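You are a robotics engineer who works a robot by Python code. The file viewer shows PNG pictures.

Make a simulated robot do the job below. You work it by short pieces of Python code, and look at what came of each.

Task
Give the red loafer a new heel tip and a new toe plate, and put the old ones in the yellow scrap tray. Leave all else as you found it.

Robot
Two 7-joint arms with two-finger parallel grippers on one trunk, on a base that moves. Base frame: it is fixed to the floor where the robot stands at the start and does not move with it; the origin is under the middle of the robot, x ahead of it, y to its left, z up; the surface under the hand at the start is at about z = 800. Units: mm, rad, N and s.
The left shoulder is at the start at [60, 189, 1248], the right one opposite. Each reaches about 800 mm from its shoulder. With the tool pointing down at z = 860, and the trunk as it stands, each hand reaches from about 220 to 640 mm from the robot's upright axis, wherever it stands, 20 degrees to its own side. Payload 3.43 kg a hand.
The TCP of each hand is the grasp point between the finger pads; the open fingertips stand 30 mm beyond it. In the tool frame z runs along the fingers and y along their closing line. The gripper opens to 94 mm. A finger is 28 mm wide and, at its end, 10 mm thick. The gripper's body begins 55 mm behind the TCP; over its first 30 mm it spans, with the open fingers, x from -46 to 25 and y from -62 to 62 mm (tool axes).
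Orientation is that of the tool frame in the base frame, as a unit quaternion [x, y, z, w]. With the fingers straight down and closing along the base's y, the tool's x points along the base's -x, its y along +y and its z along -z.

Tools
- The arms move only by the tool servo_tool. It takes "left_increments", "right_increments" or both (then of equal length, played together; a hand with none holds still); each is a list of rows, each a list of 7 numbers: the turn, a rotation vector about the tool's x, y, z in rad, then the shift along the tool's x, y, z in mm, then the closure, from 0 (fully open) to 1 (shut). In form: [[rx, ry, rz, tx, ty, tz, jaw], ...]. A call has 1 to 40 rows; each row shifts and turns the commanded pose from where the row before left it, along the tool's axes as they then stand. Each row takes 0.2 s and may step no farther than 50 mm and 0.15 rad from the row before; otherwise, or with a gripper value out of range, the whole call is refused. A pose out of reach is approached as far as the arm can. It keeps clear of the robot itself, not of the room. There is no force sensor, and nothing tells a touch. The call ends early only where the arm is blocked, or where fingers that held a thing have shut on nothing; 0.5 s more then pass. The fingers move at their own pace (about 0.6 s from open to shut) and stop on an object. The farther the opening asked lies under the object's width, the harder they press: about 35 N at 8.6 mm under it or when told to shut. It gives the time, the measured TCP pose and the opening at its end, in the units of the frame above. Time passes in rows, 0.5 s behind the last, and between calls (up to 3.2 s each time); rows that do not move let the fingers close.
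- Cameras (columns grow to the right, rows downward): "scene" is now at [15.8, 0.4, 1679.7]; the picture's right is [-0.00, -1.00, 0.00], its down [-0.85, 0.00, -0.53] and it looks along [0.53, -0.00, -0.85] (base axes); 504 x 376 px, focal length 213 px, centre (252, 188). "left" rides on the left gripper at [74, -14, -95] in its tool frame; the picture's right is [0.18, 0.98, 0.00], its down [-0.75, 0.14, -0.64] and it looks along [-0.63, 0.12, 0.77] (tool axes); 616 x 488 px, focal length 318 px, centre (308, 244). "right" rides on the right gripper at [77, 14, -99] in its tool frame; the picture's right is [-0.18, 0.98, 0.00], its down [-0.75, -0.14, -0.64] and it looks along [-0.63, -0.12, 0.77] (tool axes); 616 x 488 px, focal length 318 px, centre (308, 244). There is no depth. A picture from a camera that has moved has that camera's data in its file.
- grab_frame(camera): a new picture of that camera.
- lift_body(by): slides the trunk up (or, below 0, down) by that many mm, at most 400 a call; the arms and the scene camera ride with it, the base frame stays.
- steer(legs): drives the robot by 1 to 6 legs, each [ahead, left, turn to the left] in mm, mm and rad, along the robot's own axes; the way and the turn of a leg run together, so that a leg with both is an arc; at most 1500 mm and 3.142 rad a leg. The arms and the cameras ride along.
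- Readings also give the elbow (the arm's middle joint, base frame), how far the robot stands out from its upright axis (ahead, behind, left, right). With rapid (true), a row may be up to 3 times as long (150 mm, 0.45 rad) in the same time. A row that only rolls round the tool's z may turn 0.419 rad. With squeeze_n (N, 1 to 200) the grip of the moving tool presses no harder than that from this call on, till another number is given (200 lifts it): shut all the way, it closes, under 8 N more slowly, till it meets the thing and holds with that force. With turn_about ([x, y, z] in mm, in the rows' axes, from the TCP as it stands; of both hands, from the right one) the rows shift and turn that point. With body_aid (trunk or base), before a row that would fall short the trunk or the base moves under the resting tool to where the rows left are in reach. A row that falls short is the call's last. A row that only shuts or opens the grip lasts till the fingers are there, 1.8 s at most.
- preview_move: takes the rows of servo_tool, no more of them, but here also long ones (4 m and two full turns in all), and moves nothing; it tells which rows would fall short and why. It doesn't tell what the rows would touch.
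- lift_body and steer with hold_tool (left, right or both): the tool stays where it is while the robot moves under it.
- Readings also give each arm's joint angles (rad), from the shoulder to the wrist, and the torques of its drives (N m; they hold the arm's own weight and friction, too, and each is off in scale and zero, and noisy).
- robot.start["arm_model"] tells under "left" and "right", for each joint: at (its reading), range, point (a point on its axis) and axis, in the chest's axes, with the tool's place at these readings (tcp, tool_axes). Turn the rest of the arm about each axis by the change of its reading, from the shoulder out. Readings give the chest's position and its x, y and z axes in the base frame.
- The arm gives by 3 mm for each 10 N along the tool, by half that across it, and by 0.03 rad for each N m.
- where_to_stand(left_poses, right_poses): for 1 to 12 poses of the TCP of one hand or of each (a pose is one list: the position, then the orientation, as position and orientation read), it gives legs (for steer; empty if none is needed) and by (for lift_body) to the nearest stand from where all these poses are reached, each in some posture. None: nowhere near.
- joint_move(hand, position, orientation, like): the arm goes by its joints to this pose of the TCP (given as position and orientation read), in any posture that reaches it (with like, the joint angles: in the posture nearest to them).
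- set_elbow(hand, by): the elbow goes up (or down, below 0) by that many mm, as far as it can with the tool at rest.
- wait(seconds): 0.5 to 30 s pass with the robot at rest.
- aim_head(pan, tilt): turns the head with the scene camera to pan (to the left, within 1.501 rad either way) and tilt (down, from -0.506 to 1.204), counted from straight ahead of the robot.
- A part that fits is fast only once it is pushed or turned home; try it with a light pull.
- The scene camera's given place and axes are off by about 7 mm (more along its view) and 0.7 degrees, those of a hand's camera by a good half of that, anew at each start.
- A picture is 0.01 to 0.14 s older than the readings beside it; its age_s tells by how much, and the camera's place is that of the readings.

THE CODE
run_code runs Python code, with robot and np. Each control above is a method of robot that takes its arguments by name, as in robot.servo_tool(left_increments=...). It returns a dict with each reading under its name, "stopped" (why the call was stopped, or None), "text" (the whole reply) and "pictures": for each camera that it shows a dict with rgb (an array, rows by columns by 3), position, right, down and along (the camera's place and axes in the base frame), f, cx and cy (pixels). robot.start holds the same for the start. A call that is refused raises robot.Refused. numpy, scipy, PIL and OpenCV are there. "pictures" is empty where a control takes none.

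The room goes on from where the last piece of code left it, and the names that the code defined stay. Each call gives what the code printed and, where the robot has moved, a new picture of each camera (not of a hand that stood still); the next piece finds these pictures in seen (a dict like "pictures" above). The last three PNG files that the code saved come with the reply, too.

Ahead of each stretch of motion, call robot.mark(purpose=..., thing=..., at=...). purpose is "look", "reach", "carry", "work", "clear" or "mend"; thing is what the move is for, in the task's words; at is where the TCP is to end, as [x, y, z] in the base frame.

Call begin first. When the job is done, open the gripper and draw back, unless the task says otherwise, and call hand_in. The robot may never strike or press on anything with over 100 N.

Request:
begin()

```text
The code runs in /workdir/runs/start0.
t: 0.0
left_position: [342.3, 233.6, 1023.3]
left_orientation: [0.0, 1.0, 0.001, 0.0]
left_opening: 93.7
left_joint angles: [0.157, 0.323, 0.471, 2.115, 0.0, 0.232, -0.157]
left_joint torques: [0.35, -9.02, -6.61, -1.42, 0.02, 0.06, -0.02]
left_elbow: [245.9, 217.7, 1483.9]
right_position: [329.8, -116.1, 981.0]
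right_orientation: [0.0, 1.0, 0.0, -0.002]
right_opening: 93.9
right_joint angles: [-0.267, 0.487, 0.456, 2.121, -0.002, 0.079, 0.269]
right_joint torques: [0.84, -9.87, -6.17, -0.98, -0.09, -0.03, -0.1]
right_elbow: [276.8, -130.9, 1455.0]
trunk travel left (down, up): [-820.0, 170.0]
robot x, y, heading: [-0.9, 1.1, -0.001]
stands out: [388.0, 259.0, 296.0, 269.0]
chest position: [1.6, 0.7, 1247.4]
chest axes: [[1.0, 0.0, -0.0014], [0.0, 1.0, -0.0004], [0.0014, 0.0004, 1.0]]
head pan, tilt: [-0.003, 1.009]
at 0 s; pictures: scene, right, left
```

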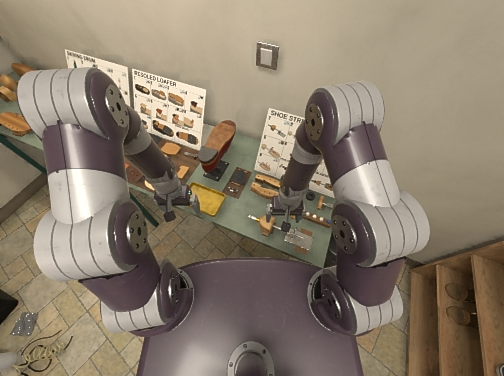

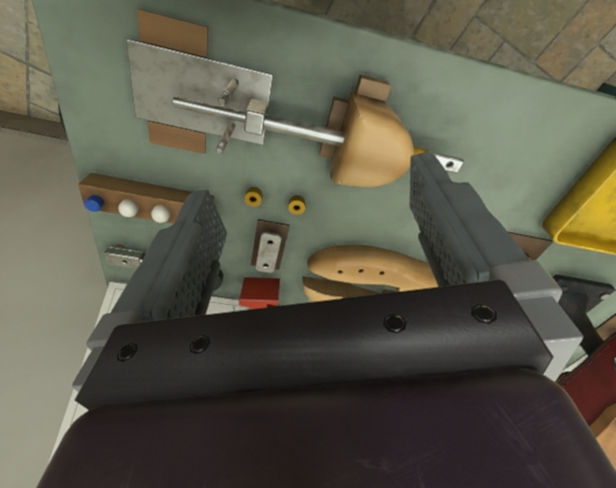

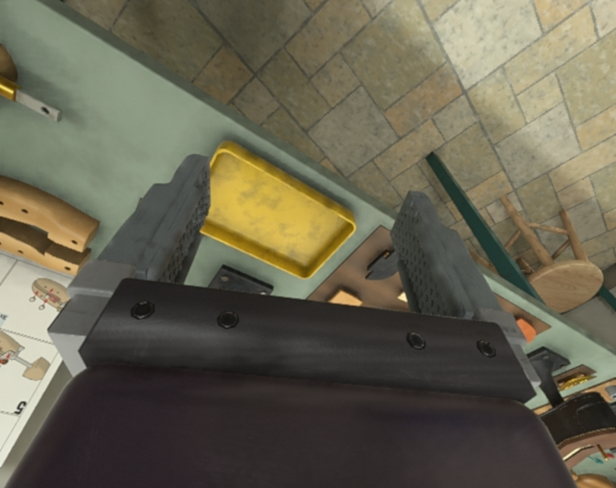

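```python
from PIL import Image
import cv2
s=robot.start
print(s.keys())
print(s['text'])
print(s['arm_model'])
for k,p in s['pictures'].items():
    print(k,{a:b for a,b in p.items() if a!='rgb'})
def crop(p,box,sc,name):
    im=Image.fromarray(p['rgb'] if isinstance(p,dict) else p).crop(box)
    im=im.resize((int(im.width*sc),int(im.height*sc)),Image.BICUBIC); im.save(name)
p=s['pictures']['scene']
crop(p,(120,60,340,260),5,'a.png')
crop(p,(0,0,504,376),2.5,'b.png')
```

```text
dict_keys(['stopped', 'text', 't', 'left_position', 'left_orientation', 'left_opening', 'left_joint angles', 'left_joint torques', 'left_elbow', 'right_position', 'right_orientation', 'right_opening', 'right_joint angles', 'right_joint torques', 'right_elbow', 'trunk travel left (down, up)', 'robot x, y, heading', 'stands out', 'chest position', 'chest axes', 'head pan, tilt', 'pictures', 'arm_model'])
t: 0.0
left_position: [342.3, 233.6, 1023.3]
left_orientation: [0.0, 1.0, 0.001, 0.0]
left_opening: 93.7
left_joint angles: [0.157, 0.323, 0.471, 2.115, 0.0, 0.232, -0.157]
left_joint torques: [0.35, -9.02, -6.61, -1.42, 0.02, 0.06, -0.02]
left_elbow: [245.9, 217.7, 1483.9]
right_position: [329.8, -116.1, 981.0]
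right_orientation: [0.0, 1.0, 0.0, -0.002]
right_opening: 93.9
right_joint angles: [-0.267, 0.487, 0.456, 2.121, -0.002, 0.079, 0.269]
right_joint torques: [0.84, -9.87, -6.17, -0.98, -0.09, -0.03, -0.1]
right_elbow: [276.8, -130.9, 1455.0]
trunk travel left (down, up): [-820.0, 170.0]
robot x, y, heading: [-0.9, 1.1, -0.001]
stands out: [388.0, 259.0, 296.0, 269.0]
chest position: [1.6, 0.7, 1247.4]
chest axes: [[1.0, 0.0, -0.0014], [0.0, 1.0, -0.0004], [0.0014, 0.0004, 1.0]]
head pan, tilt: [-0.003, 1.009]
{'left': {'at': [0.15638, 0.32254, 0.47089, 2.11586, -0.00017, 0.23195, -0.15638], 'range': [[-2.25147, 2.25147], [-0.31416, 2.70526], [-0.45379, 1.65806], [0.03491, 2.56563], [-2.86234, 2.86234], [-2.00713, 0.95993], [-3.00197, 3.00197]], 'point': [[58.4, 188.4, -99.4], [58.3, 188.3, 0.6], [107.8, 196.1, 151.2], [243.5, 217.5, 238.0], [296.6, 225.9, 161.9], [338.6, 232.6, -17.1], [338.8, 232.6, -87.1]], 'axis': [[-0.0014, -0.0004, 1.0], [-0.1558, 0.9878, 0.0002], [-0.1558, 0.9878, 0.0002], [-0.1558, 0.9878, 0.0002], [-0.2287, -0.0363, 0.9728], [-0.1556, 0.9878, 0.0002], [-0.0017, -0.0005, 1.0]], 'slides': [False, False, False, False, False, False, False], 'tcp': [339.0, 232.7, -222.1], 'tool_axes': [[-1.0, 0.0, -0.0017], [0.0, 1.0, 0.0005], [0.0017, 0.0005, -1.0]]}, 'right': {'at': [-0.26773, 0.48695, 0.45483, 2.12023, -0.00105, 0.07924, 0.26861], 'range': [[-2.25147, 2.25147], [-0.31416, 2.70526], [-0.45379, 1.65806], [0.03491, 2.56563], [-2.86234, 2.86234], [-2.00713, 0.95993], [-3.00197, 3.00197]], 'point': [[58.4, -189.3, -99.6], [58.3, -189.3, 0.4], [129.7, -169.7, 140.8], [273.1, -130.4, 206.4], [313.2, -119.4, 122.9], [327.6, -115.5, -60.4], [327.7, -115.4, -130.4]], 'axis': [[0.0014, 0.0004, -1.0], [-0.2645, 0.9644, 0.0], [-0.2645, 0.9644, 0.0], [-0.2645, 0.9644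, 0.0], [0.078, 0.0214, -0.9967], [-0.2656, 0.9641, -0.0001], [0.0018, 0.0004, -1.0]], 'slides': [False, False, False, False, False, False, False], 'tcp': [327.9, -115.4, -265.4], 'tool_axes': [[-1.0, -0.0001, -0.0018], [-0.0001, 1.0, 0.0004], [0.0018, 0.0004, -1.0]]}}
scene {'position': array([1.5800e+01, 4.0000e-01, 1.6797e+03]), 'right': array([-4.3e-03, -1.0e+00,  4.0e-04]), 'down': array([-0.8468,  0.0034, -0.5318]), 'along': array([ 0.5318, -0.0026, -0.8468]), 'f': 213.1, 'cx': 252.0, 'cy': 188.0, 'age_s': 0.116}
right {'position': array([ 252.8,  -99. , 1080.6]), 'right': array([ 0.1837,  0.983 , -0.0011]), 'down': array([ 0.7531, -0.14  ,  0.6428]), 'along': array([ 0.6317, -0.1189, -0.7661]), 'f': 318.2, 'cx': 308.0, 'cy': 244.0, 'age_s': 0.129}
left {'position': array([ 268. ,  218.6, 1119.6]), 'right': array([-0.184 ,  0.9829, -0.0011]), 'down': array([0.7541, 0.1418, 0.6412]), 'along': array([ 0.6305,  0.1171, -0.7673]), 'f': 318.2, 'cx': 308.0, 'cy': 244.0, 'age_s': 0.115}
at 0 s; pictures: a.png, b.png
```

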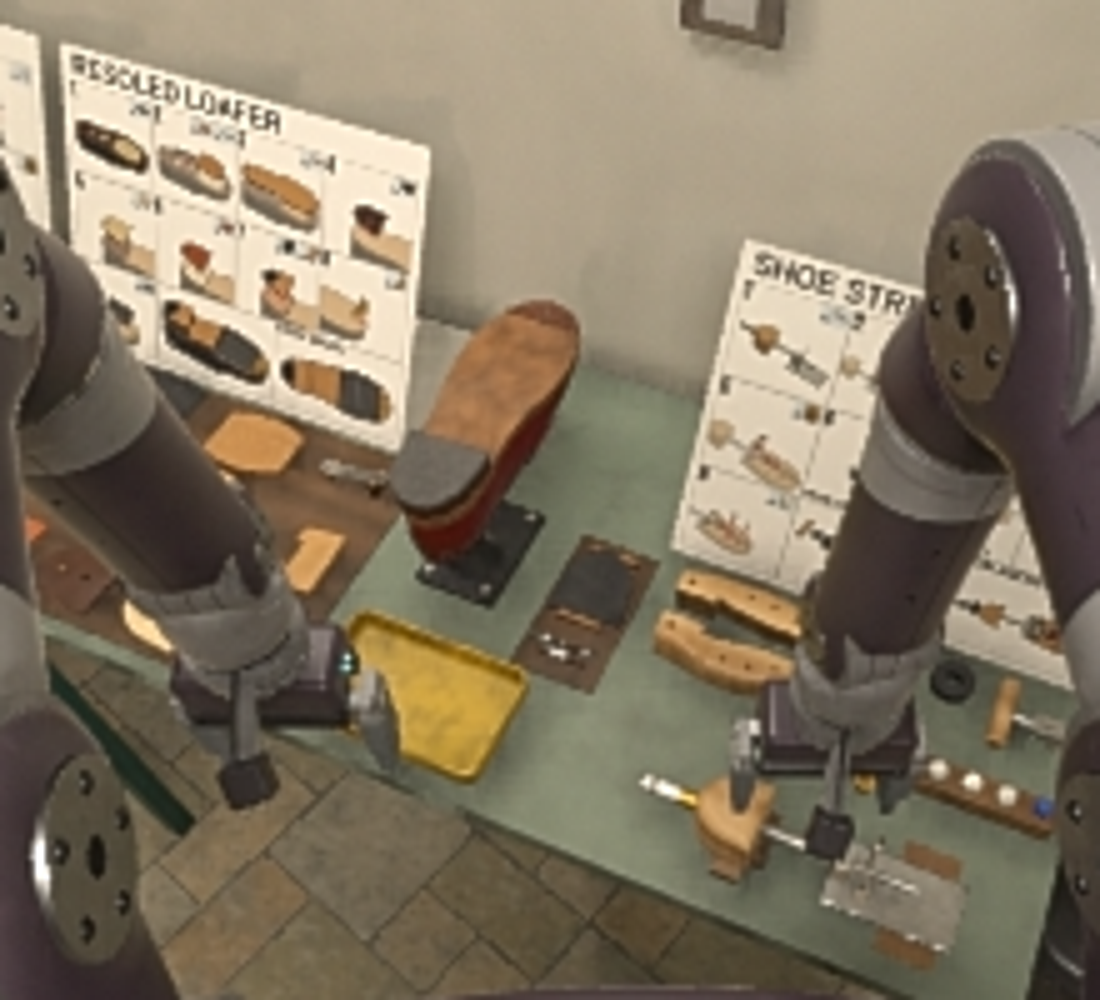

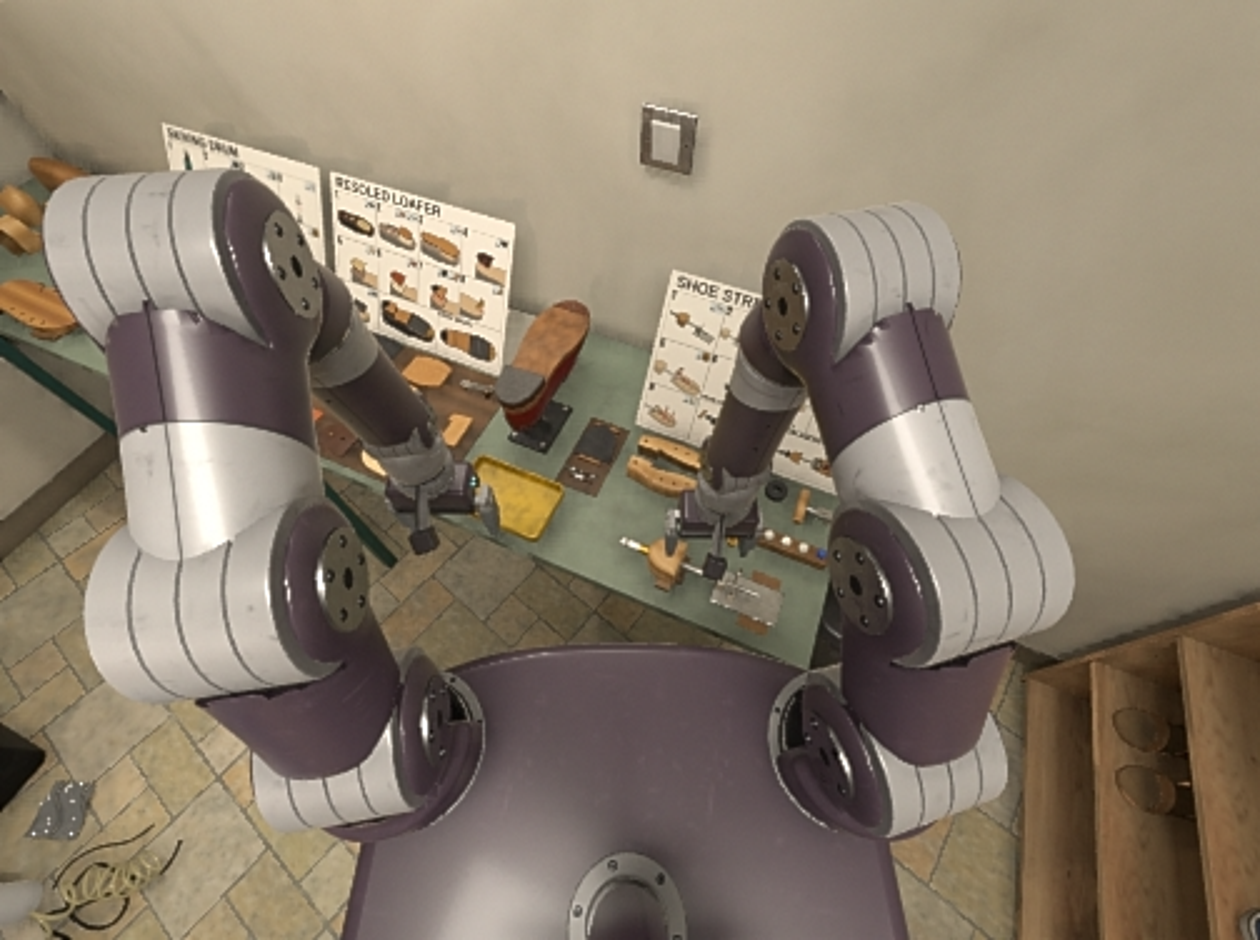

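```python
from scipy.spatial.transform import Rotation as Rot
def ray(p,u,v):
    d=np.array(p['along'])+np.array(p['right'])*(u-p['cx'])/p['f']+np.array(p['down'])*(v-p['cy'])/p['f']
    return np.array(p['position'],float),d/np.linalg.norm(d)
def hit(p,u,v,z):
    o,d=ray(p,u,v); return o+d*(z-o[2])/d[2]
def proj(p,X):
    d=np.array(X,float)-p['position']; z=d@p['along']
    return np.stack([p['cx']+p['f']*(d@p['right'])/z,p['cy']+p['f']*(d@p['down'])/z],-1)
def tri(obs):
    A=np.zeros((3,3));b=np.zeros(3)
    for p,u,v in obs:
        o,d=ray(p,u,v);M=np.eye(3)-np.outer(d,d);A+=M;b+=M@o
    X=np.linalg.solve(A,b)
    return X,[np.round(proj(p,X)-[u,v],1) for p,u,v in obs]
np.set_printoptions(suppress=True,precision=3,linewidth=160)
P0=s['pictures']; p=P0['scene']
def A(u,v): return 120+u/5,60+v/5
for n,(u,v) in dict(trayTL=(360,615),trayTR=(528,678),trayBR=(470,780),matTL=(583,535),matTR=(660,560),matBR=(592,692),matBL=(515,660),newheel=(597,585),newtoe=(563,650),baseBL=(418,578),baseBR=(490,607),baseTR=(547,513),edge1=(480,825),edge2=(900,990)).items():
    print(n,hit(p,*A(u,v),800))
for z in (900,950,1000):
    print(z,hit(p,*A(440,468),z),hit(p,*A(545,315),z))
crop(p,(190,110,270,220),10,'a.png')
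crop(P0['left'],(150,120,616,488),2.5,'b.png')
crop(P0['right'],(400,120,616,488),3,'c.png')
```

```text
trayTL [598.671 294.406 800.   ]
trayTR [525.985 123.754 800.   ]
trayBR [420.077 169.448 800.   ]
matTL [697.436  77.174 800.   ]
matTR [664.919  -2.713 800.   ]
matBR [510.439  62.273 800.   ]
matBL [546.072 137.514 800.   ]
newheel [633.957  60.901 800.   ]
newtoe [557.198  91.764 800.   ]
baseBL [643.329 242.253 800.   ]
baseBR [607.688 166.557 800.   ]
baseTR [726.773 116.107 800.   ]
edge1 [376.876 156.75  800.   ]
edge2 [ 233.418 -194.875  800.   ]
900 [701.6   208.713 900.   ] [916.131 119.176 900.   ]
950 [657.622 195.355 950.   ] [858.396 111.559 950.   ]
1000 [ 613.643  181.996 1000.   ] [ 800.66   103.942 1000.   ]
at 0 s; pictures: a.png, b.png, c.png
```

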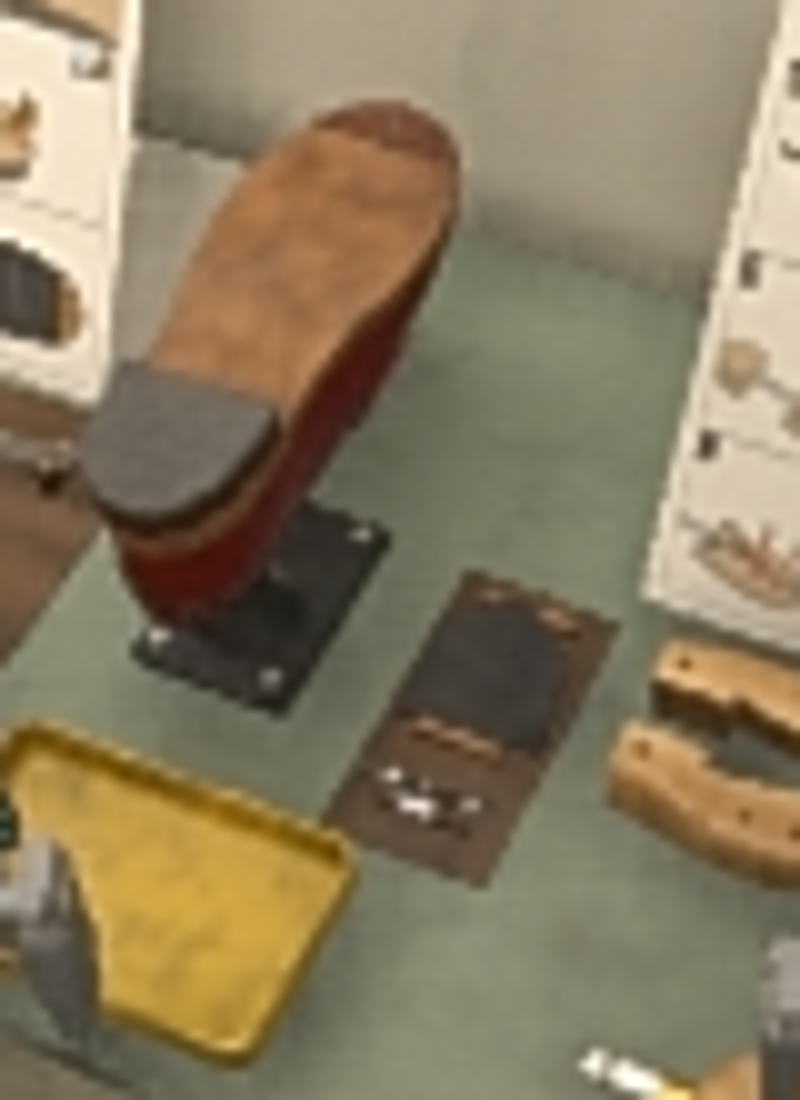

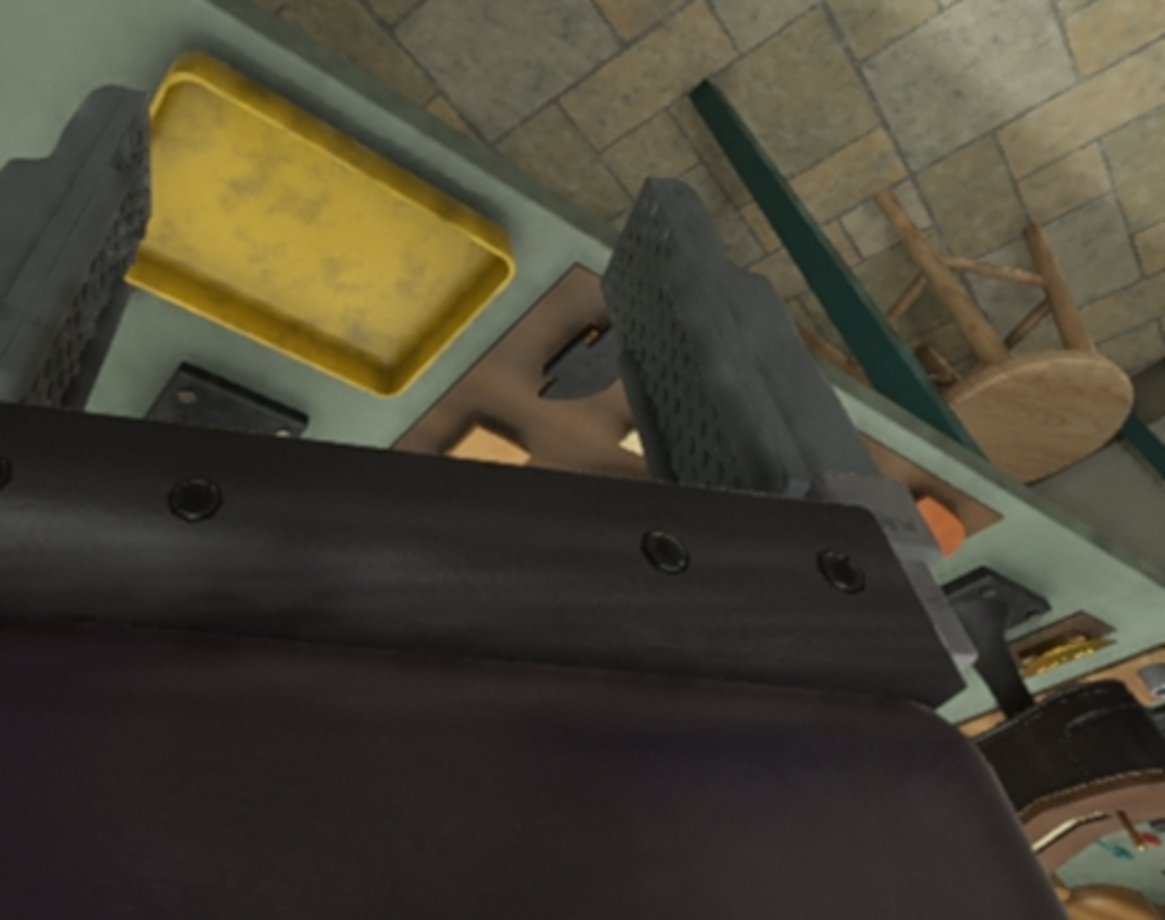

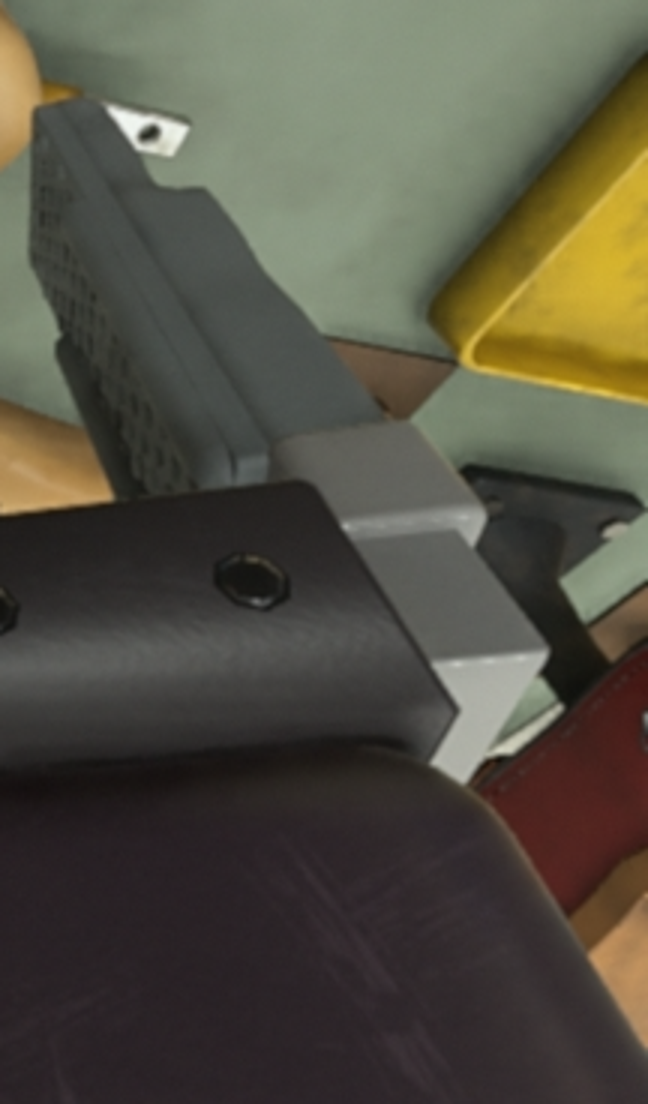

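```python
L0=P0['left'];R0=P0['right']
print('leg foot',hit(L0,432,156,0),hit(p,390/2.5,562/2.5,0))
e=[hit(L0,60,0,800),hit(L0,235,120,800),hit(L0,390,215,800),hit(L0,612,352,800),hit(R0,270,0,800),hit(R0,600,92,800)]
for x in e: print(x)
e=np.array(e)[:,:2]; c=e.mean(0); u,sv,vt=np.linalg.svd(e-c); print(vt, np.degrees(np.arctan2(vt[1,1],vt[1,0])), c@vt[1])
print('right end',hit(R0,42,0,800),hit(R0,100,280,800))
# tray corner triangulation
print(tri([(p,*A(528,678)),(R0,400+470/3,120+362/3)]))
print(tri([(p,*A(360,615)),(L0,150+388/2.5,120+394/2.5)]))
print('bolt',tri([(p,190+27.0,110+67.7),(L0,150+186/2.5,120+397/2.5),(R0,400+492/3,120+503/3)]))
def Rdown(yaw): # yaw of the direction the camera looks to
    return Rot.from_euler('z',yaw)*Rot.from_quat([0,1,0,0])
yb=np.radians(-22.5)
q=Rdown(yb).as_quat().tolist()
poses=[[614,182,1040]+q,[815,104,1020]+q,[815,104,1080]+q,[634,61,840]+q,[557,92,840]+q,[510,232,860]+q]
print(robot.where_to_stand(left_poses=poses))
print(robot.where_to_stand(right_poses=poses))
```

```text
leg foot [682.934 764.639   0.   ] [709.11  802.806   0.   ]
[317.701  26.124 800.   ]
[387.065 167.167 800.   ]
[467.012 356.91  800.   ]
[680.417 859.438 800.   ]
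[ 259.994 -127.74   800.   ]
[367.877 123.052 800.   ]
[[ 0.394  0.919]
 [-0.919  0.394]] 156.809523397112 -287.7374096072191
right end [ 230.641 -284.854  800.   ] [ 494.577 -413.891  800.   ]
(array([514.407, 121.65 , 818.099]), [array([-0.1,  0.2]), array([-0.5,  0.9])])
(array([578.112, 278.711, 822.106]), [array([1.5, 1. ]), array([4.5, 4.5])])
bolt (array([616.927, 167.001, 805.417]), [array([0.9, 1.5]), array([3.5, 3.2]), array([-0.4,  3.1])])
{'stopped': None, 'text': 'legs: [[300.0, 0.0, 0.0]]\nby: 0.0', 'legs': [[300.0, 0.0, 0.0]], 'by': 0.0, 'pictures': {}}
{'stopped': None, 'text': 'legs: [[300.0, 150.0, 0.0]]\nby: 0.0', 'legs': [[300.0, 150.0, 0.0]], 'by': 0.0, 'pictures': {}}
at 0 s; pictures: scene
```

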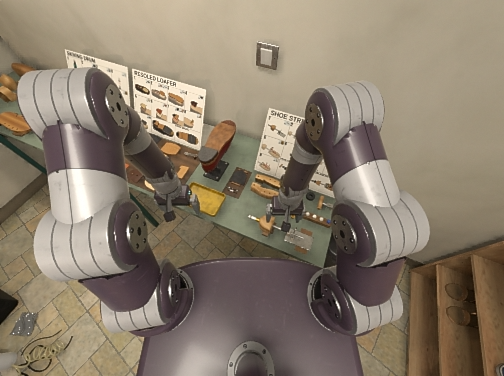

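```python
from scipy.optimize import least_squares
AM=s['arm_model']
def fk(hand,qj):
    m=AM[hand]; R=np.eye(3); t=np.zeros(3)
    for i in range(7):
        ax=np.array(m['axis'][i]);ax/=np.linalg.norm(ax); pt=np.array(m['point'][i])
        Ri=Rot.from_rotvec(ax*(qj[i]-m['at'][i])).as_matrix()
        t=t+R@(pt-Ri@pt); R=R@Ri
    return R@np.array(m['tcp'])+t, R@np.array(m['tool_axes']).T
def ik(hand,pos,Rm,q0=None):
    m=AM[hand]; rg=np.array(m['range']); q0=np.array(m['at']) if q0 is None else np.array(q0)
    def f(qj):
        a,b=fk(hand,qj); return np.r_[a-pos,300*Rot.from_matrix(b@Rm.T).as_rotvec(),0.05*(qj-q0)]
    r=least_squares(f,np.clip(q0,rg[:,0]+.04,rg[:,1]-.04),bounds=(rg[:,0]+.03,rg[:,1]-.03))
    return r.x,np.linalg.norm(r.fun[:6])
for z in (840,1020,1100):
    for r_ in (200,300,400,480,520,540,560,580):
        qq,e=ik('left',np.array([58+r_,188,z-1247.]),Rdown(0).as_matrix()); print(z,r_,qq,round(e,1))
for x in (700,900,1000,1100,1300):
    print(x,robot.where_to_stand(left_poses=[[x,100,1100]+q])['text'])
```

```text
840 200 [-0.002  0.815  0.843  1.875 -0.001 -0.39   0.003] 0.0
840 300 [-0.002  0.925  0.592  1.707 -0.005 -0.081  0.006] 0.0
840 400 [-0.001  1.105  0.369  1.434  0.002  0.235 -0.001] 0.0
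840 480 [-0.001  1.329  0.174  1.118  0.001  0.522  0.   ] 0.0
840 520 [-0.001  1.499  0.049  0.889  0.001  0.706  0.   ] 0.0
840 540 [-0.001  1.624 -0.034  0.722  0.001  0.831  0.   ] 0.0
840 560 [-0.001  1.795 -0.215  0.62   0.001  0.93   0.   ] 6.0
840 580 [-0.001  1.811 -0.215  0.573  0.001  0.93   0.   ] 20.6
1020 200 [-0.002  0.188  0.569  2.38   0.075  0.005 -0.073] 0.0
1020 300 [-0.001  0.37   0.458  2.058  0.002  0.257 -0.   ] 0.0
1020 400 [-0.001  0.611  0.317  1.71   0.001  0.504  0.   ] 0.0
1020 480 [-0.001  0.854  0.18   1.379  0.001  0.729  0.   ] 0.0
1020 520 [-0.001  1.006  0.096  1.175  0.001  0.866  0.   ] 0.0
1020 540 [-0.001  1.219 -0.215  1.207  0.001  0.93   0.   ] 0.5
1020 560 [-0.001  1.251 -0.215  1.146  0.001  0.93   0.   ] 11.9
1020 580 [-0.001  1.282 -0.215  1.084  0.001  0.93   0.   ] 23.5
1100 200 [-0.002 -0.062  0.38   2.467  0.001  0.359  0.   ] 0.0
1100 300 [-0.001  0.183  0.338  2.113  0.001  0.509  0.   ] 0.0
1100 400 [-0.001  0.457  0.244  1.74   0.001  0.702  0.   ] 0.0
1100 480 [-0.001  0.719  0.13   1.394  0.001  0.899  0.   ] 0.0
1100 520 [-0.001  0.977 -0.215  1.42   0.001  0.93   0.   ] 11.6
1100 540 [-0.001  1.013 -0.215  1.358  0.001  0.93   0.   ] 21.4
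1100 560 [-0.001  1.048 -0.215  1.295  0.001  0.93   0.   ] 31.6
1100 580 [-0.001  1.083 -0.215  1.233  0.001  0.93   0.   ] 42.0
700 legs: [[225.0, 0.0, 0.0]]
by: 0.0
900 legs: [[375.0, 0.0, 0.0], [0.0, 0.0, -0.262]]
by: 0.0
1000 legs: [[375.0, 0.0, 0.0], [0.0, 0.0, -0.524]]
by: 0.0
1100 legs: None
by: None
1300 legs: None
by: None
at 0 s; pictures: scene
```

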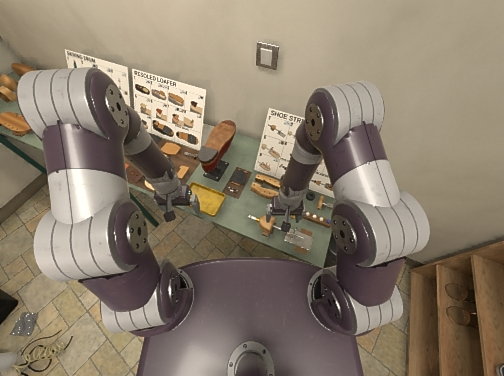

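```python
for pos in ([-900,400,1100],[-1200,400,1100],[100,1200,1100],[100,1400,1100],[950,100,1100],[1050,100,1100],[1000,400,1100],[1100,400,1100],[1100,600,1100],[900,100,840],[1000,100,840]):
    print(pos,robot.where_to_stand(left_poses=[pos+q])['text'].replace('\n',' '))
print(hit(p,240,133,800))
```

```text
[-900, 400, 1100] legs: [[-525.0, -75.0, 0.0], [0.0, 0.0, 0.262]] by: 0.0
[-1200, 400, 1100] legs: [[-825.0, -75.0, 0.0], [0.0, 0.0, 0.262]] by: 0.0
[100, 1200, 1100] legs: [[0.0, 600.0, 0.0]] by: 0.0
[100, 1400, 1100] legs: [[0.0, 750.0, 0.0]] by: 0.0
[950, 100, 1100] legs: [[375.0, 0.0, 0.0], [0.0, 0.0, -0.262]] by: 0.0
[1050, 100, 1100] legs: [[375.0, 0.0, 0.0], [0.0, 0.0, -0.524]] by: 100.0
[1000, 400, 1100] legs: [[450.0, 225.0, 0.0], [0.0, 0.0, -0.262]] by: 0.0
[1100, 400, 1100] legs: [[525.0, 375.0, 0.0], [0.0, 0.0, -0.524]] by: 0.0
[1100, 600, 1100] legs: [[525.0, 375.0, 0.0], [0.0, 0.0, -0.262]] by: 0.0
[900, 100, 840] legs: [[375.0, 0.0, 0.0], [0.0, 0.0, -0.262]] by: 0.0
[1000, 100, 840] legs: [[375.0, 0.0, 0.0], [0.0, 0.0, -0.524]] by: -100.0
[946.367  65.902 800.   ]
at 0 s; pictures: scene
```

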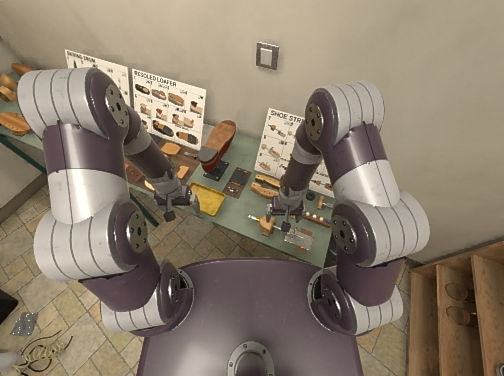

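```python
robot.mark(purpose="reach",thing="old heel tip on the red loafer",at=[733,302,1093])
r1=robot.lift_body(by=70)
print(r1['text'])
P1={k:robot.grab_frame(camera=k)['pictures'][k] for k in ('scene','left','right')}
r=robot.steer(legs=[[213,392,-0.61]])
print(r['text'])
```

```text
t: 1.4
left_position: [342.4, 233.9, 1092.2]
left_orientation: [0.0, 1.0, 0.001, -0.001]
left_opening: 93.7
left_joint angles: [0.157, 0.326, 0.466, 2.117, 0.0, 0.232, -0.157]
left_joint torques: [0.21, -9.35, -6.57, -1.29, 0.0, 0.11, -0.05]
left_elbow: [244.6, 218.8, 1552.4]
right_position: [330.4, -114.3, 1051.2]
right_orientation: [0.0, 1.0, -0.001, -0.002]
right_opening: 93.9
right_joint angles: [-0.269, 0.487, 0.452, 2.122, -0.005, 0.08, 0.272]
right_joint torques: [0.89, -10.25, -6.49, -0.59, -0.09, 0.06, -0.07]
right_elbow: [274.8, -131.5, 1522.8]
trunk travel left (down, up): [-890.0, 100.0]
robot x, y, heading: [-0.9, 1.1, -0.001]
stands out: [388.0, 259.0, 296.0, 269.0]
chest position: [2.8, 0.8, 1317.1]
chest axes: [[1.0, 0.0, -0.0018], [0.0, 1.0, -0.0005], [0.0018, 0.0005, 1.0]]
head pan, tilt: [-0.003, 1.009]
t: 4.3
left_position: [730.1, 302.6, 1094.2]
left_orientation: [0.299, 0.954, 0.001, -0.001]
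left_opening: 93.7
left_joint angles: [0.157, 0.323, 0.466, 2.121, 0.002, 0.232, -0.159]
left_joint torques: [0.7, -8.89, -6.87, -1.59, 0.0, 0.12, -0.06]
left_elbow: [644.8, 344.9, 1552.9]
right_position: [523.1, 23.0, 1051.0]
right_orientation: [0.299, 0.954, 0.0, -0.001]
right_opening: 93.9
right_joint angles: [-0.269, 0.485, 0.452, 2.124, -0.005, 0.08, 0.274]
right_joint torques: [0.66, -9.26, -6.66, -1.21, -0.08, 0.04, -0.1]
right_elbow: [470.2, 42.5, 1526.9]
trunk travel left (down, up): [-890.0, 100.0]
robot x, y, heading: [315.4, 307.6, -0.612]
stands out: [387.0, 265.0, 294.0, 270.0]
chest position: [317.7, 304.0, 1317.9]
chest axes: [[0.8216, -0.5701, -0.0006], [0.5701, 0.8216, 0.0009], [0.0, -0.0011, 1.0]]
head pan, tilt: [-0.005, 1.009]
at 4 s; pictures: scene, right, left
```

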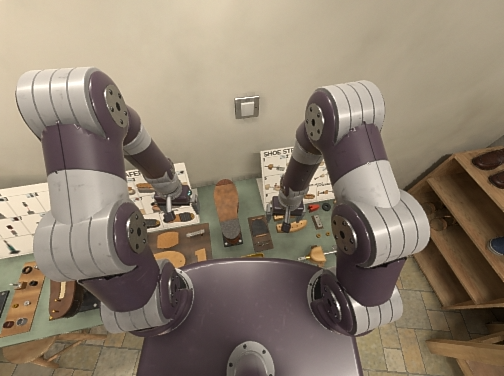

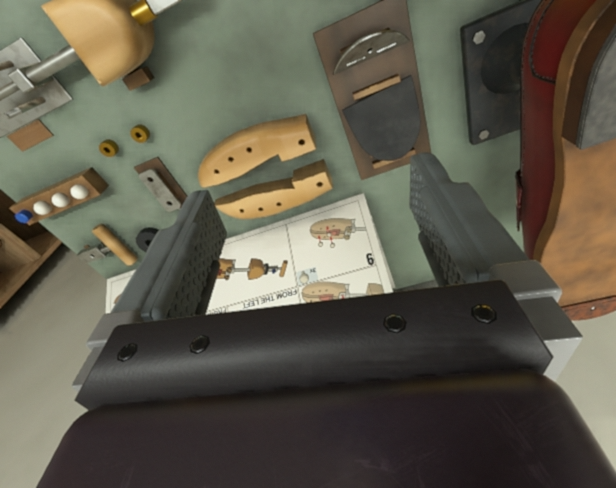

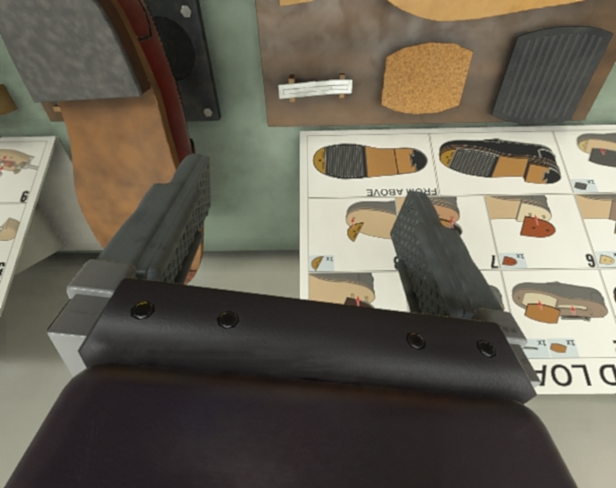

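```python
P2=dict(seen)
for k,pp in P2.items():
    print(k,{a:b for a,b in pp.items() if a!='rgb'})
crop(P2['right'],(300,0,460,190),6,'a.png')
crop(P2['left'],(0,0,240,300),4,'b.png')
crop(P2['scene'],(195,165,295,265),10,'c.png')
```

```text
scene {'position': array([ 329.2,  296.2, 1749.3]), 'right': array([-0.574, -0.819, -0.001]), 'down': array([-0.693,  0.486, -0.532]), 'along': array([ 0.437, -0.305, -0.846]), 'f': 213.1, 'cx': 252.0, 'cy': 188.0, 'age_s': 0.109}
right {'position': array([ 467.4,   79.8, 1151.4]), 'right': array([0.712, 0.703, 0.002]), 'down': array([ 0.538, -0.546,  0.642]), 'along': array([ 0.452, -0.456, -0.767]), 'f': 318.2, 'cx': 308.0, 'cy': 244.0, 'age_s': 0.121}
left {'position': array([ 662.4,  330.9, 1190.5]), 'right': array([0.409, 0.912, 0.002]), 'down': array([ 0.7  , -0.315,  0.641]), 'along': array([ 0.586, -0.261, -0.767]), 'f': 318.2, 'cx': 308.0, 'cy': 244.0, 'age_s': 0.107}
at 4 s; pictures: a.png, b.png, c.png
```

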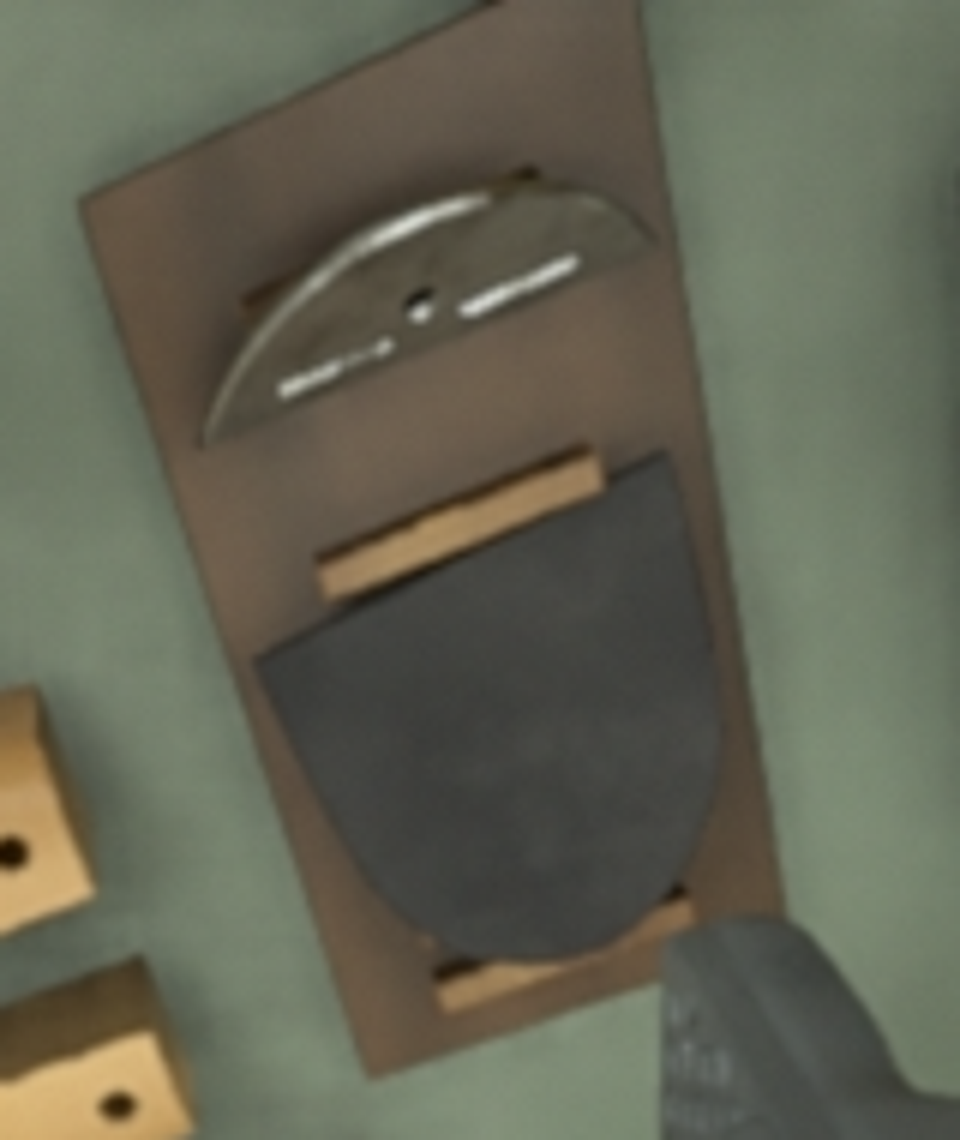

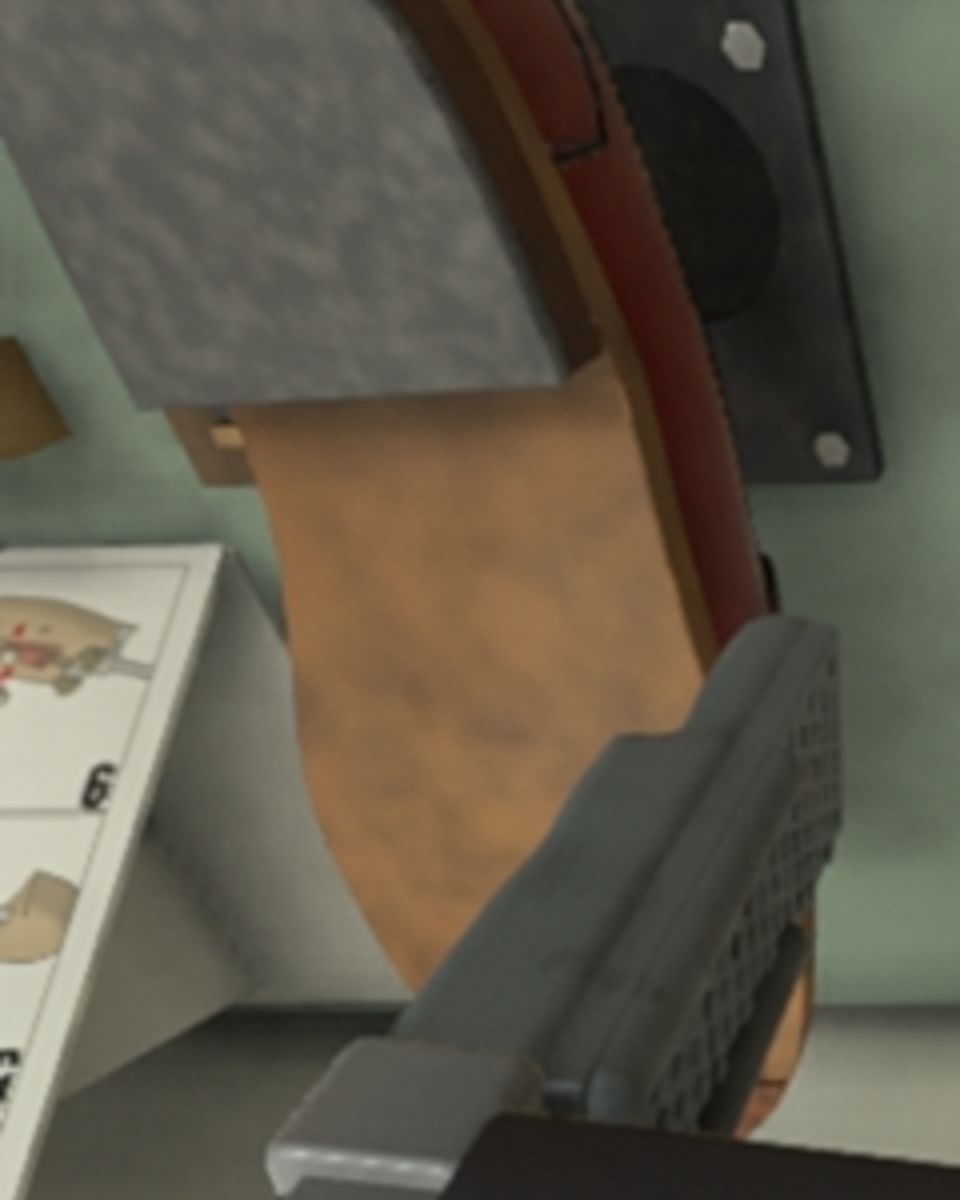

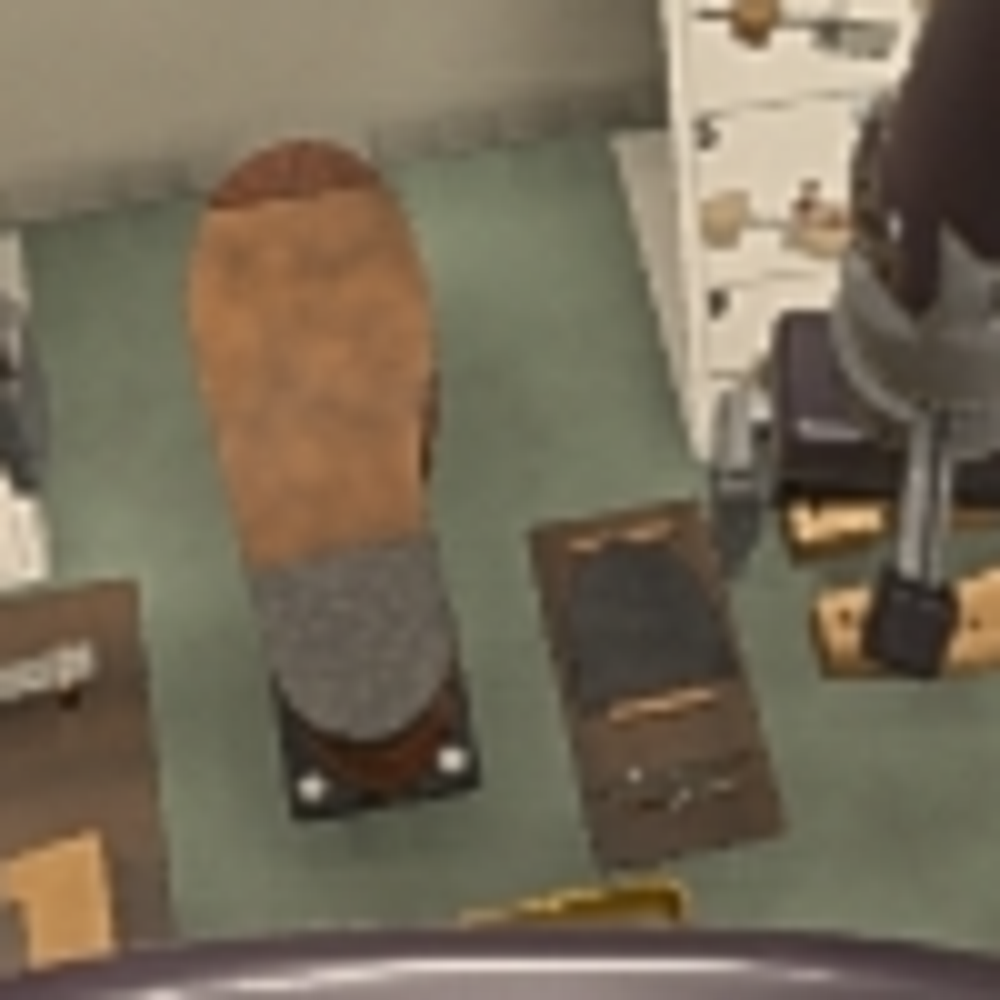

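```python
im=Image.fromarray(P2['left']['rgb']).crop((295,125,616,400)).rotate(180); im.resize((im.width*4,im.height*4),Image.BICUBIC).save('a.png')
crop(P2['right'],(450,0,616,330),4,'b.png')
crop(P1['left'],(330,190,450,300),8,'c.png')
```

```text
at 4 s; pictures: a.png, b.png, c.png
```

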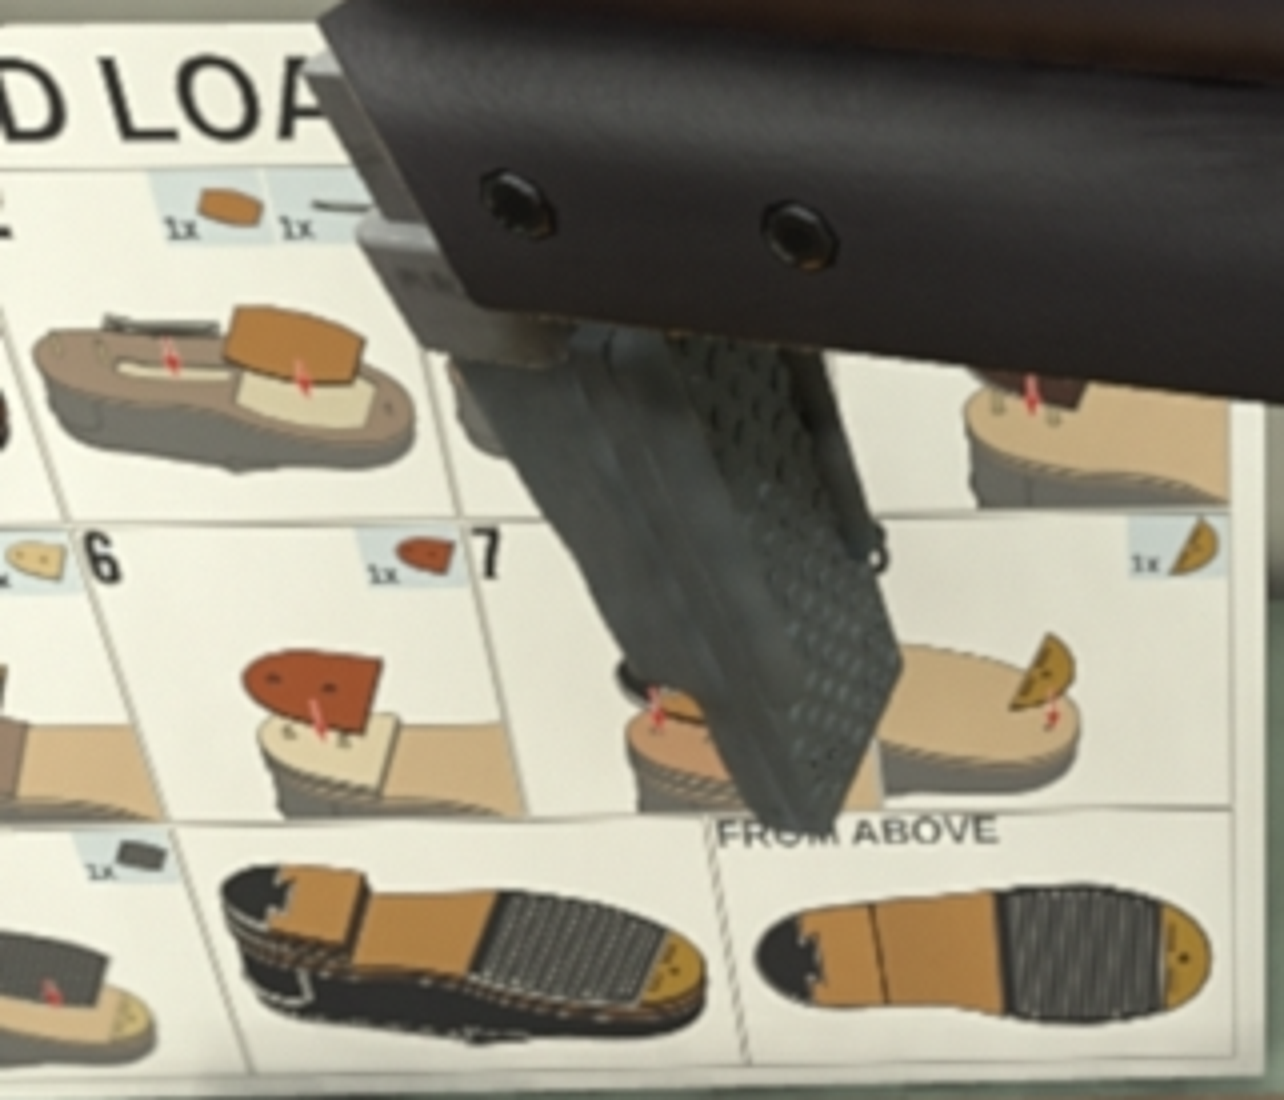

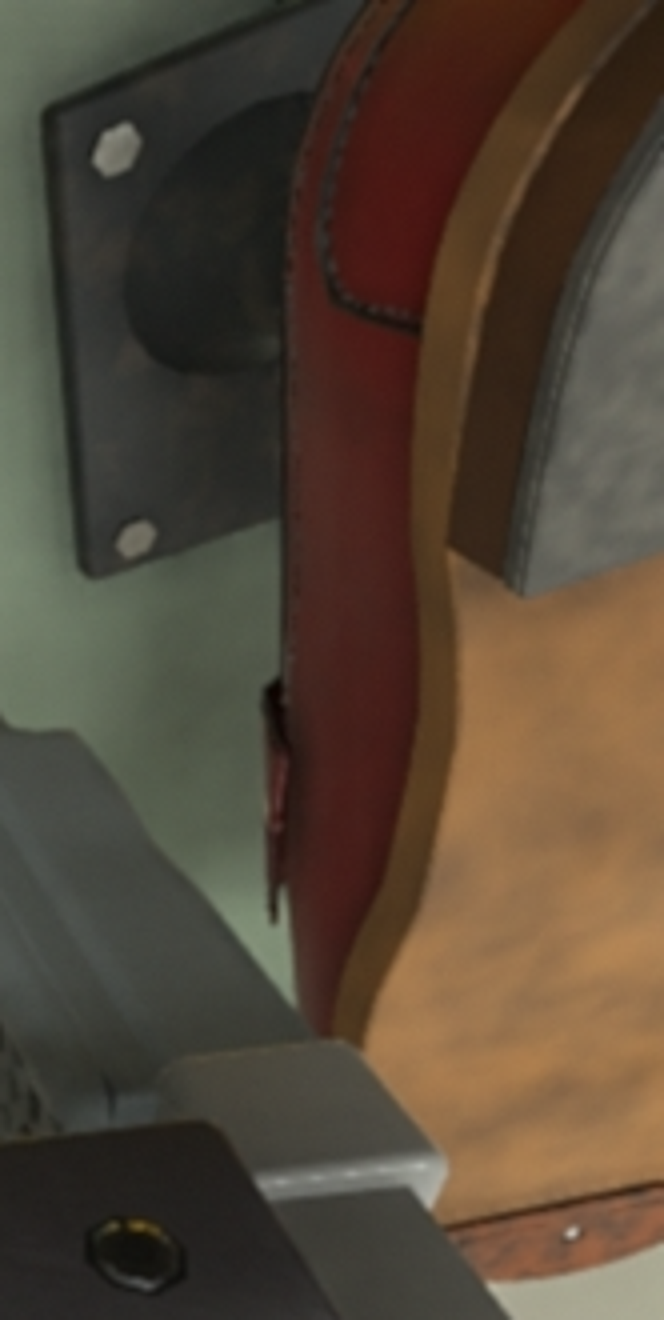

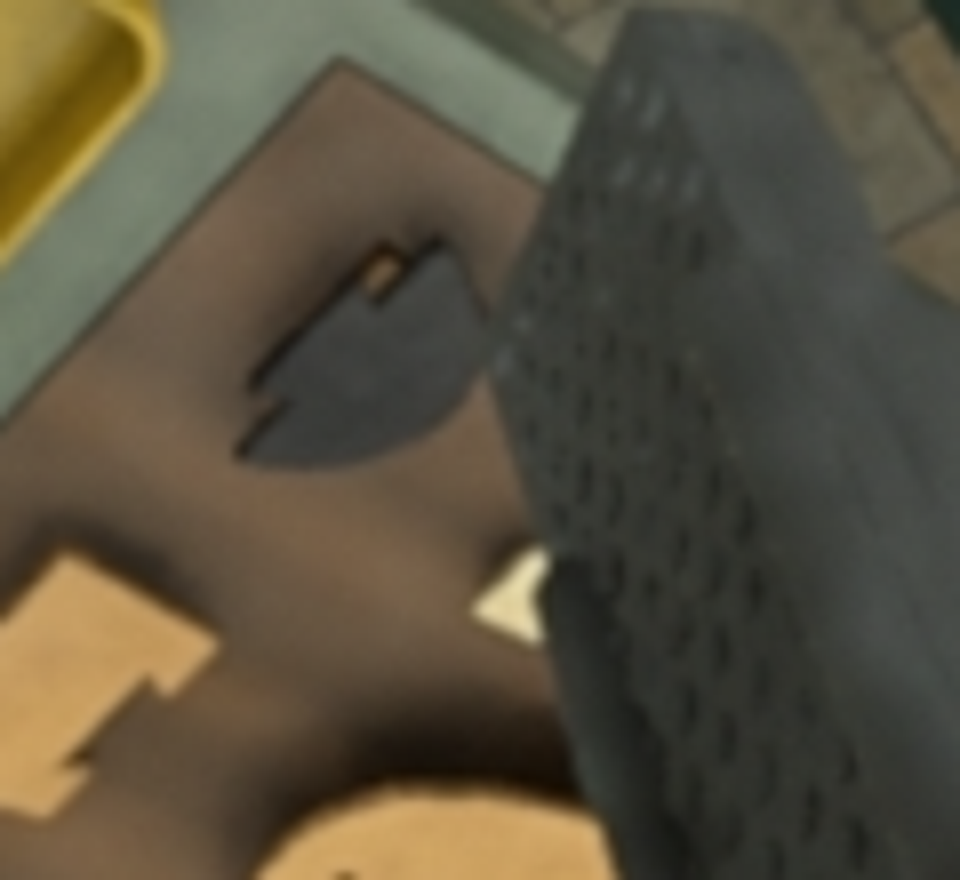

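```python
YB=np.radians(-23.2)
RB=Rot.from_euler('z',YB).as_matrix()
def ab(X): return np.array(X,float)@RB
def xy(W): return np.array(W,float)@RB.T
L2,R2,S2=P2['left'],P2['right'],P2['scene']
def T(n,obs):
    X,e=tri(obs); print(n,ab(X),e); return X
T('heel right corner',[(L2,138/4-.5,408/4-.5),(R2,450+524/4-.5,597/4-.5)])
T('mat far right corner',[(L2,202/4-.5,485/4-.5),(R2,300+370/6-.5,1080/6-.5)])
T('support far right',[(L2,220/4-.5,447/4-.5),(R2,300+446/6-.5,1012/6-.5)])
T('poster corner',[(L2,222/4-.5,546/4-.5),(R2,362,194)])
for z in (985,990,995,1000):
    print(z,ab(hit(L2,138/4-.5,408/4-.5,z)),ab(hit(L2,562/4-.5,383/4-.5,z)))
print('bolts',[ab(hit(L2,u/4-.5,v/4-.5,808)) for u,v in ((743,46),(831,450))],[ab(hit(R2,450+u/4-.5,v/4-.5,808)) for u,v in ((117,149),(136,539))])
print('mat',[ab(hit(R2,300+u/6-.5,v/6-.5,801)) for u,v in ((80,203),(370,1080))])
print('new heel',[ab(hit(R2,300+u/6-.5,v/6-.5,815)) for u,v in ((256,662),(668,455),(560,960))])
print('new toe',[ab(hit(R2,300+u/6-.5,v/6-.5,815)) for u,v in ((203,448),(660,245),(400,222),(420,305))])
print('old toe pin',[ab(hit(R2,450+572/4-.5,1233/4-.5,z)) for z in (965,975,985)])
print('hands',ab(r['left_position']),ab(r['right_position']))
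```

```text
heel right corner [537.334 381.779 965.167] [array([ 0.2, -2.6]), array([-0.3,  2.7])]
mat far right corner [606.836 245.954 790.67 ] [array([ 0.1, -1.3]), array([0. , 1.3])]
support far right [592.838 264.552 799.78 ] [array([ 0.1, -1.5]), array([0. , 1.5])]
poster corner [626.856 241.325 790.438] [array([ 0.1, -0.6]), array([0. , 0.5])]
985 [533.608 396.963 985.   ] [531.15  462.994 985.   ]
990 [532.267 401.054 990.   ] [529.868 465.478 990.   ]
995 [530.925 405.145 995.   ] [528.587 467.962 995.   ]
1000 [ 529.584  409.235 1000.   ] [ 527.305  470.446 1000.   ]
bolts [array([501.019, 446.171, 808.   ]), array([595.989, 446.697, 808.   ])] [array([495.391, 386.491, 808.   ]), array([592.355, 386.096, 808.   ])]
mat [array([436.676, 247.203, 801.   ]), array([599.14 , 246.723, 801.   ])]
new heel [array([507.252, 251.215, 815.   ]), array([501.771, 321.928, 815.   ]), array([580.29 , 287.241, 815.   ])]
new toe [array([472.872, 253.686, 815.   ]), array([472.797, 326.07 , 815.   ]), array([455.292, 290.802, 815.   ]), array([466.788, 290.76 , 815.   ])]
old toe pin [array([712.719, 412.31 , 965.   ]), array([695.844, 404.004, 975.   ]), array([678.969, 395.697, 985.   ])]
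hands [ 551.854  565.747 1094.2  ] [ 471.739  227.211 1051.   ]
at 4 s; pictures: none, as the robot has not moved
```

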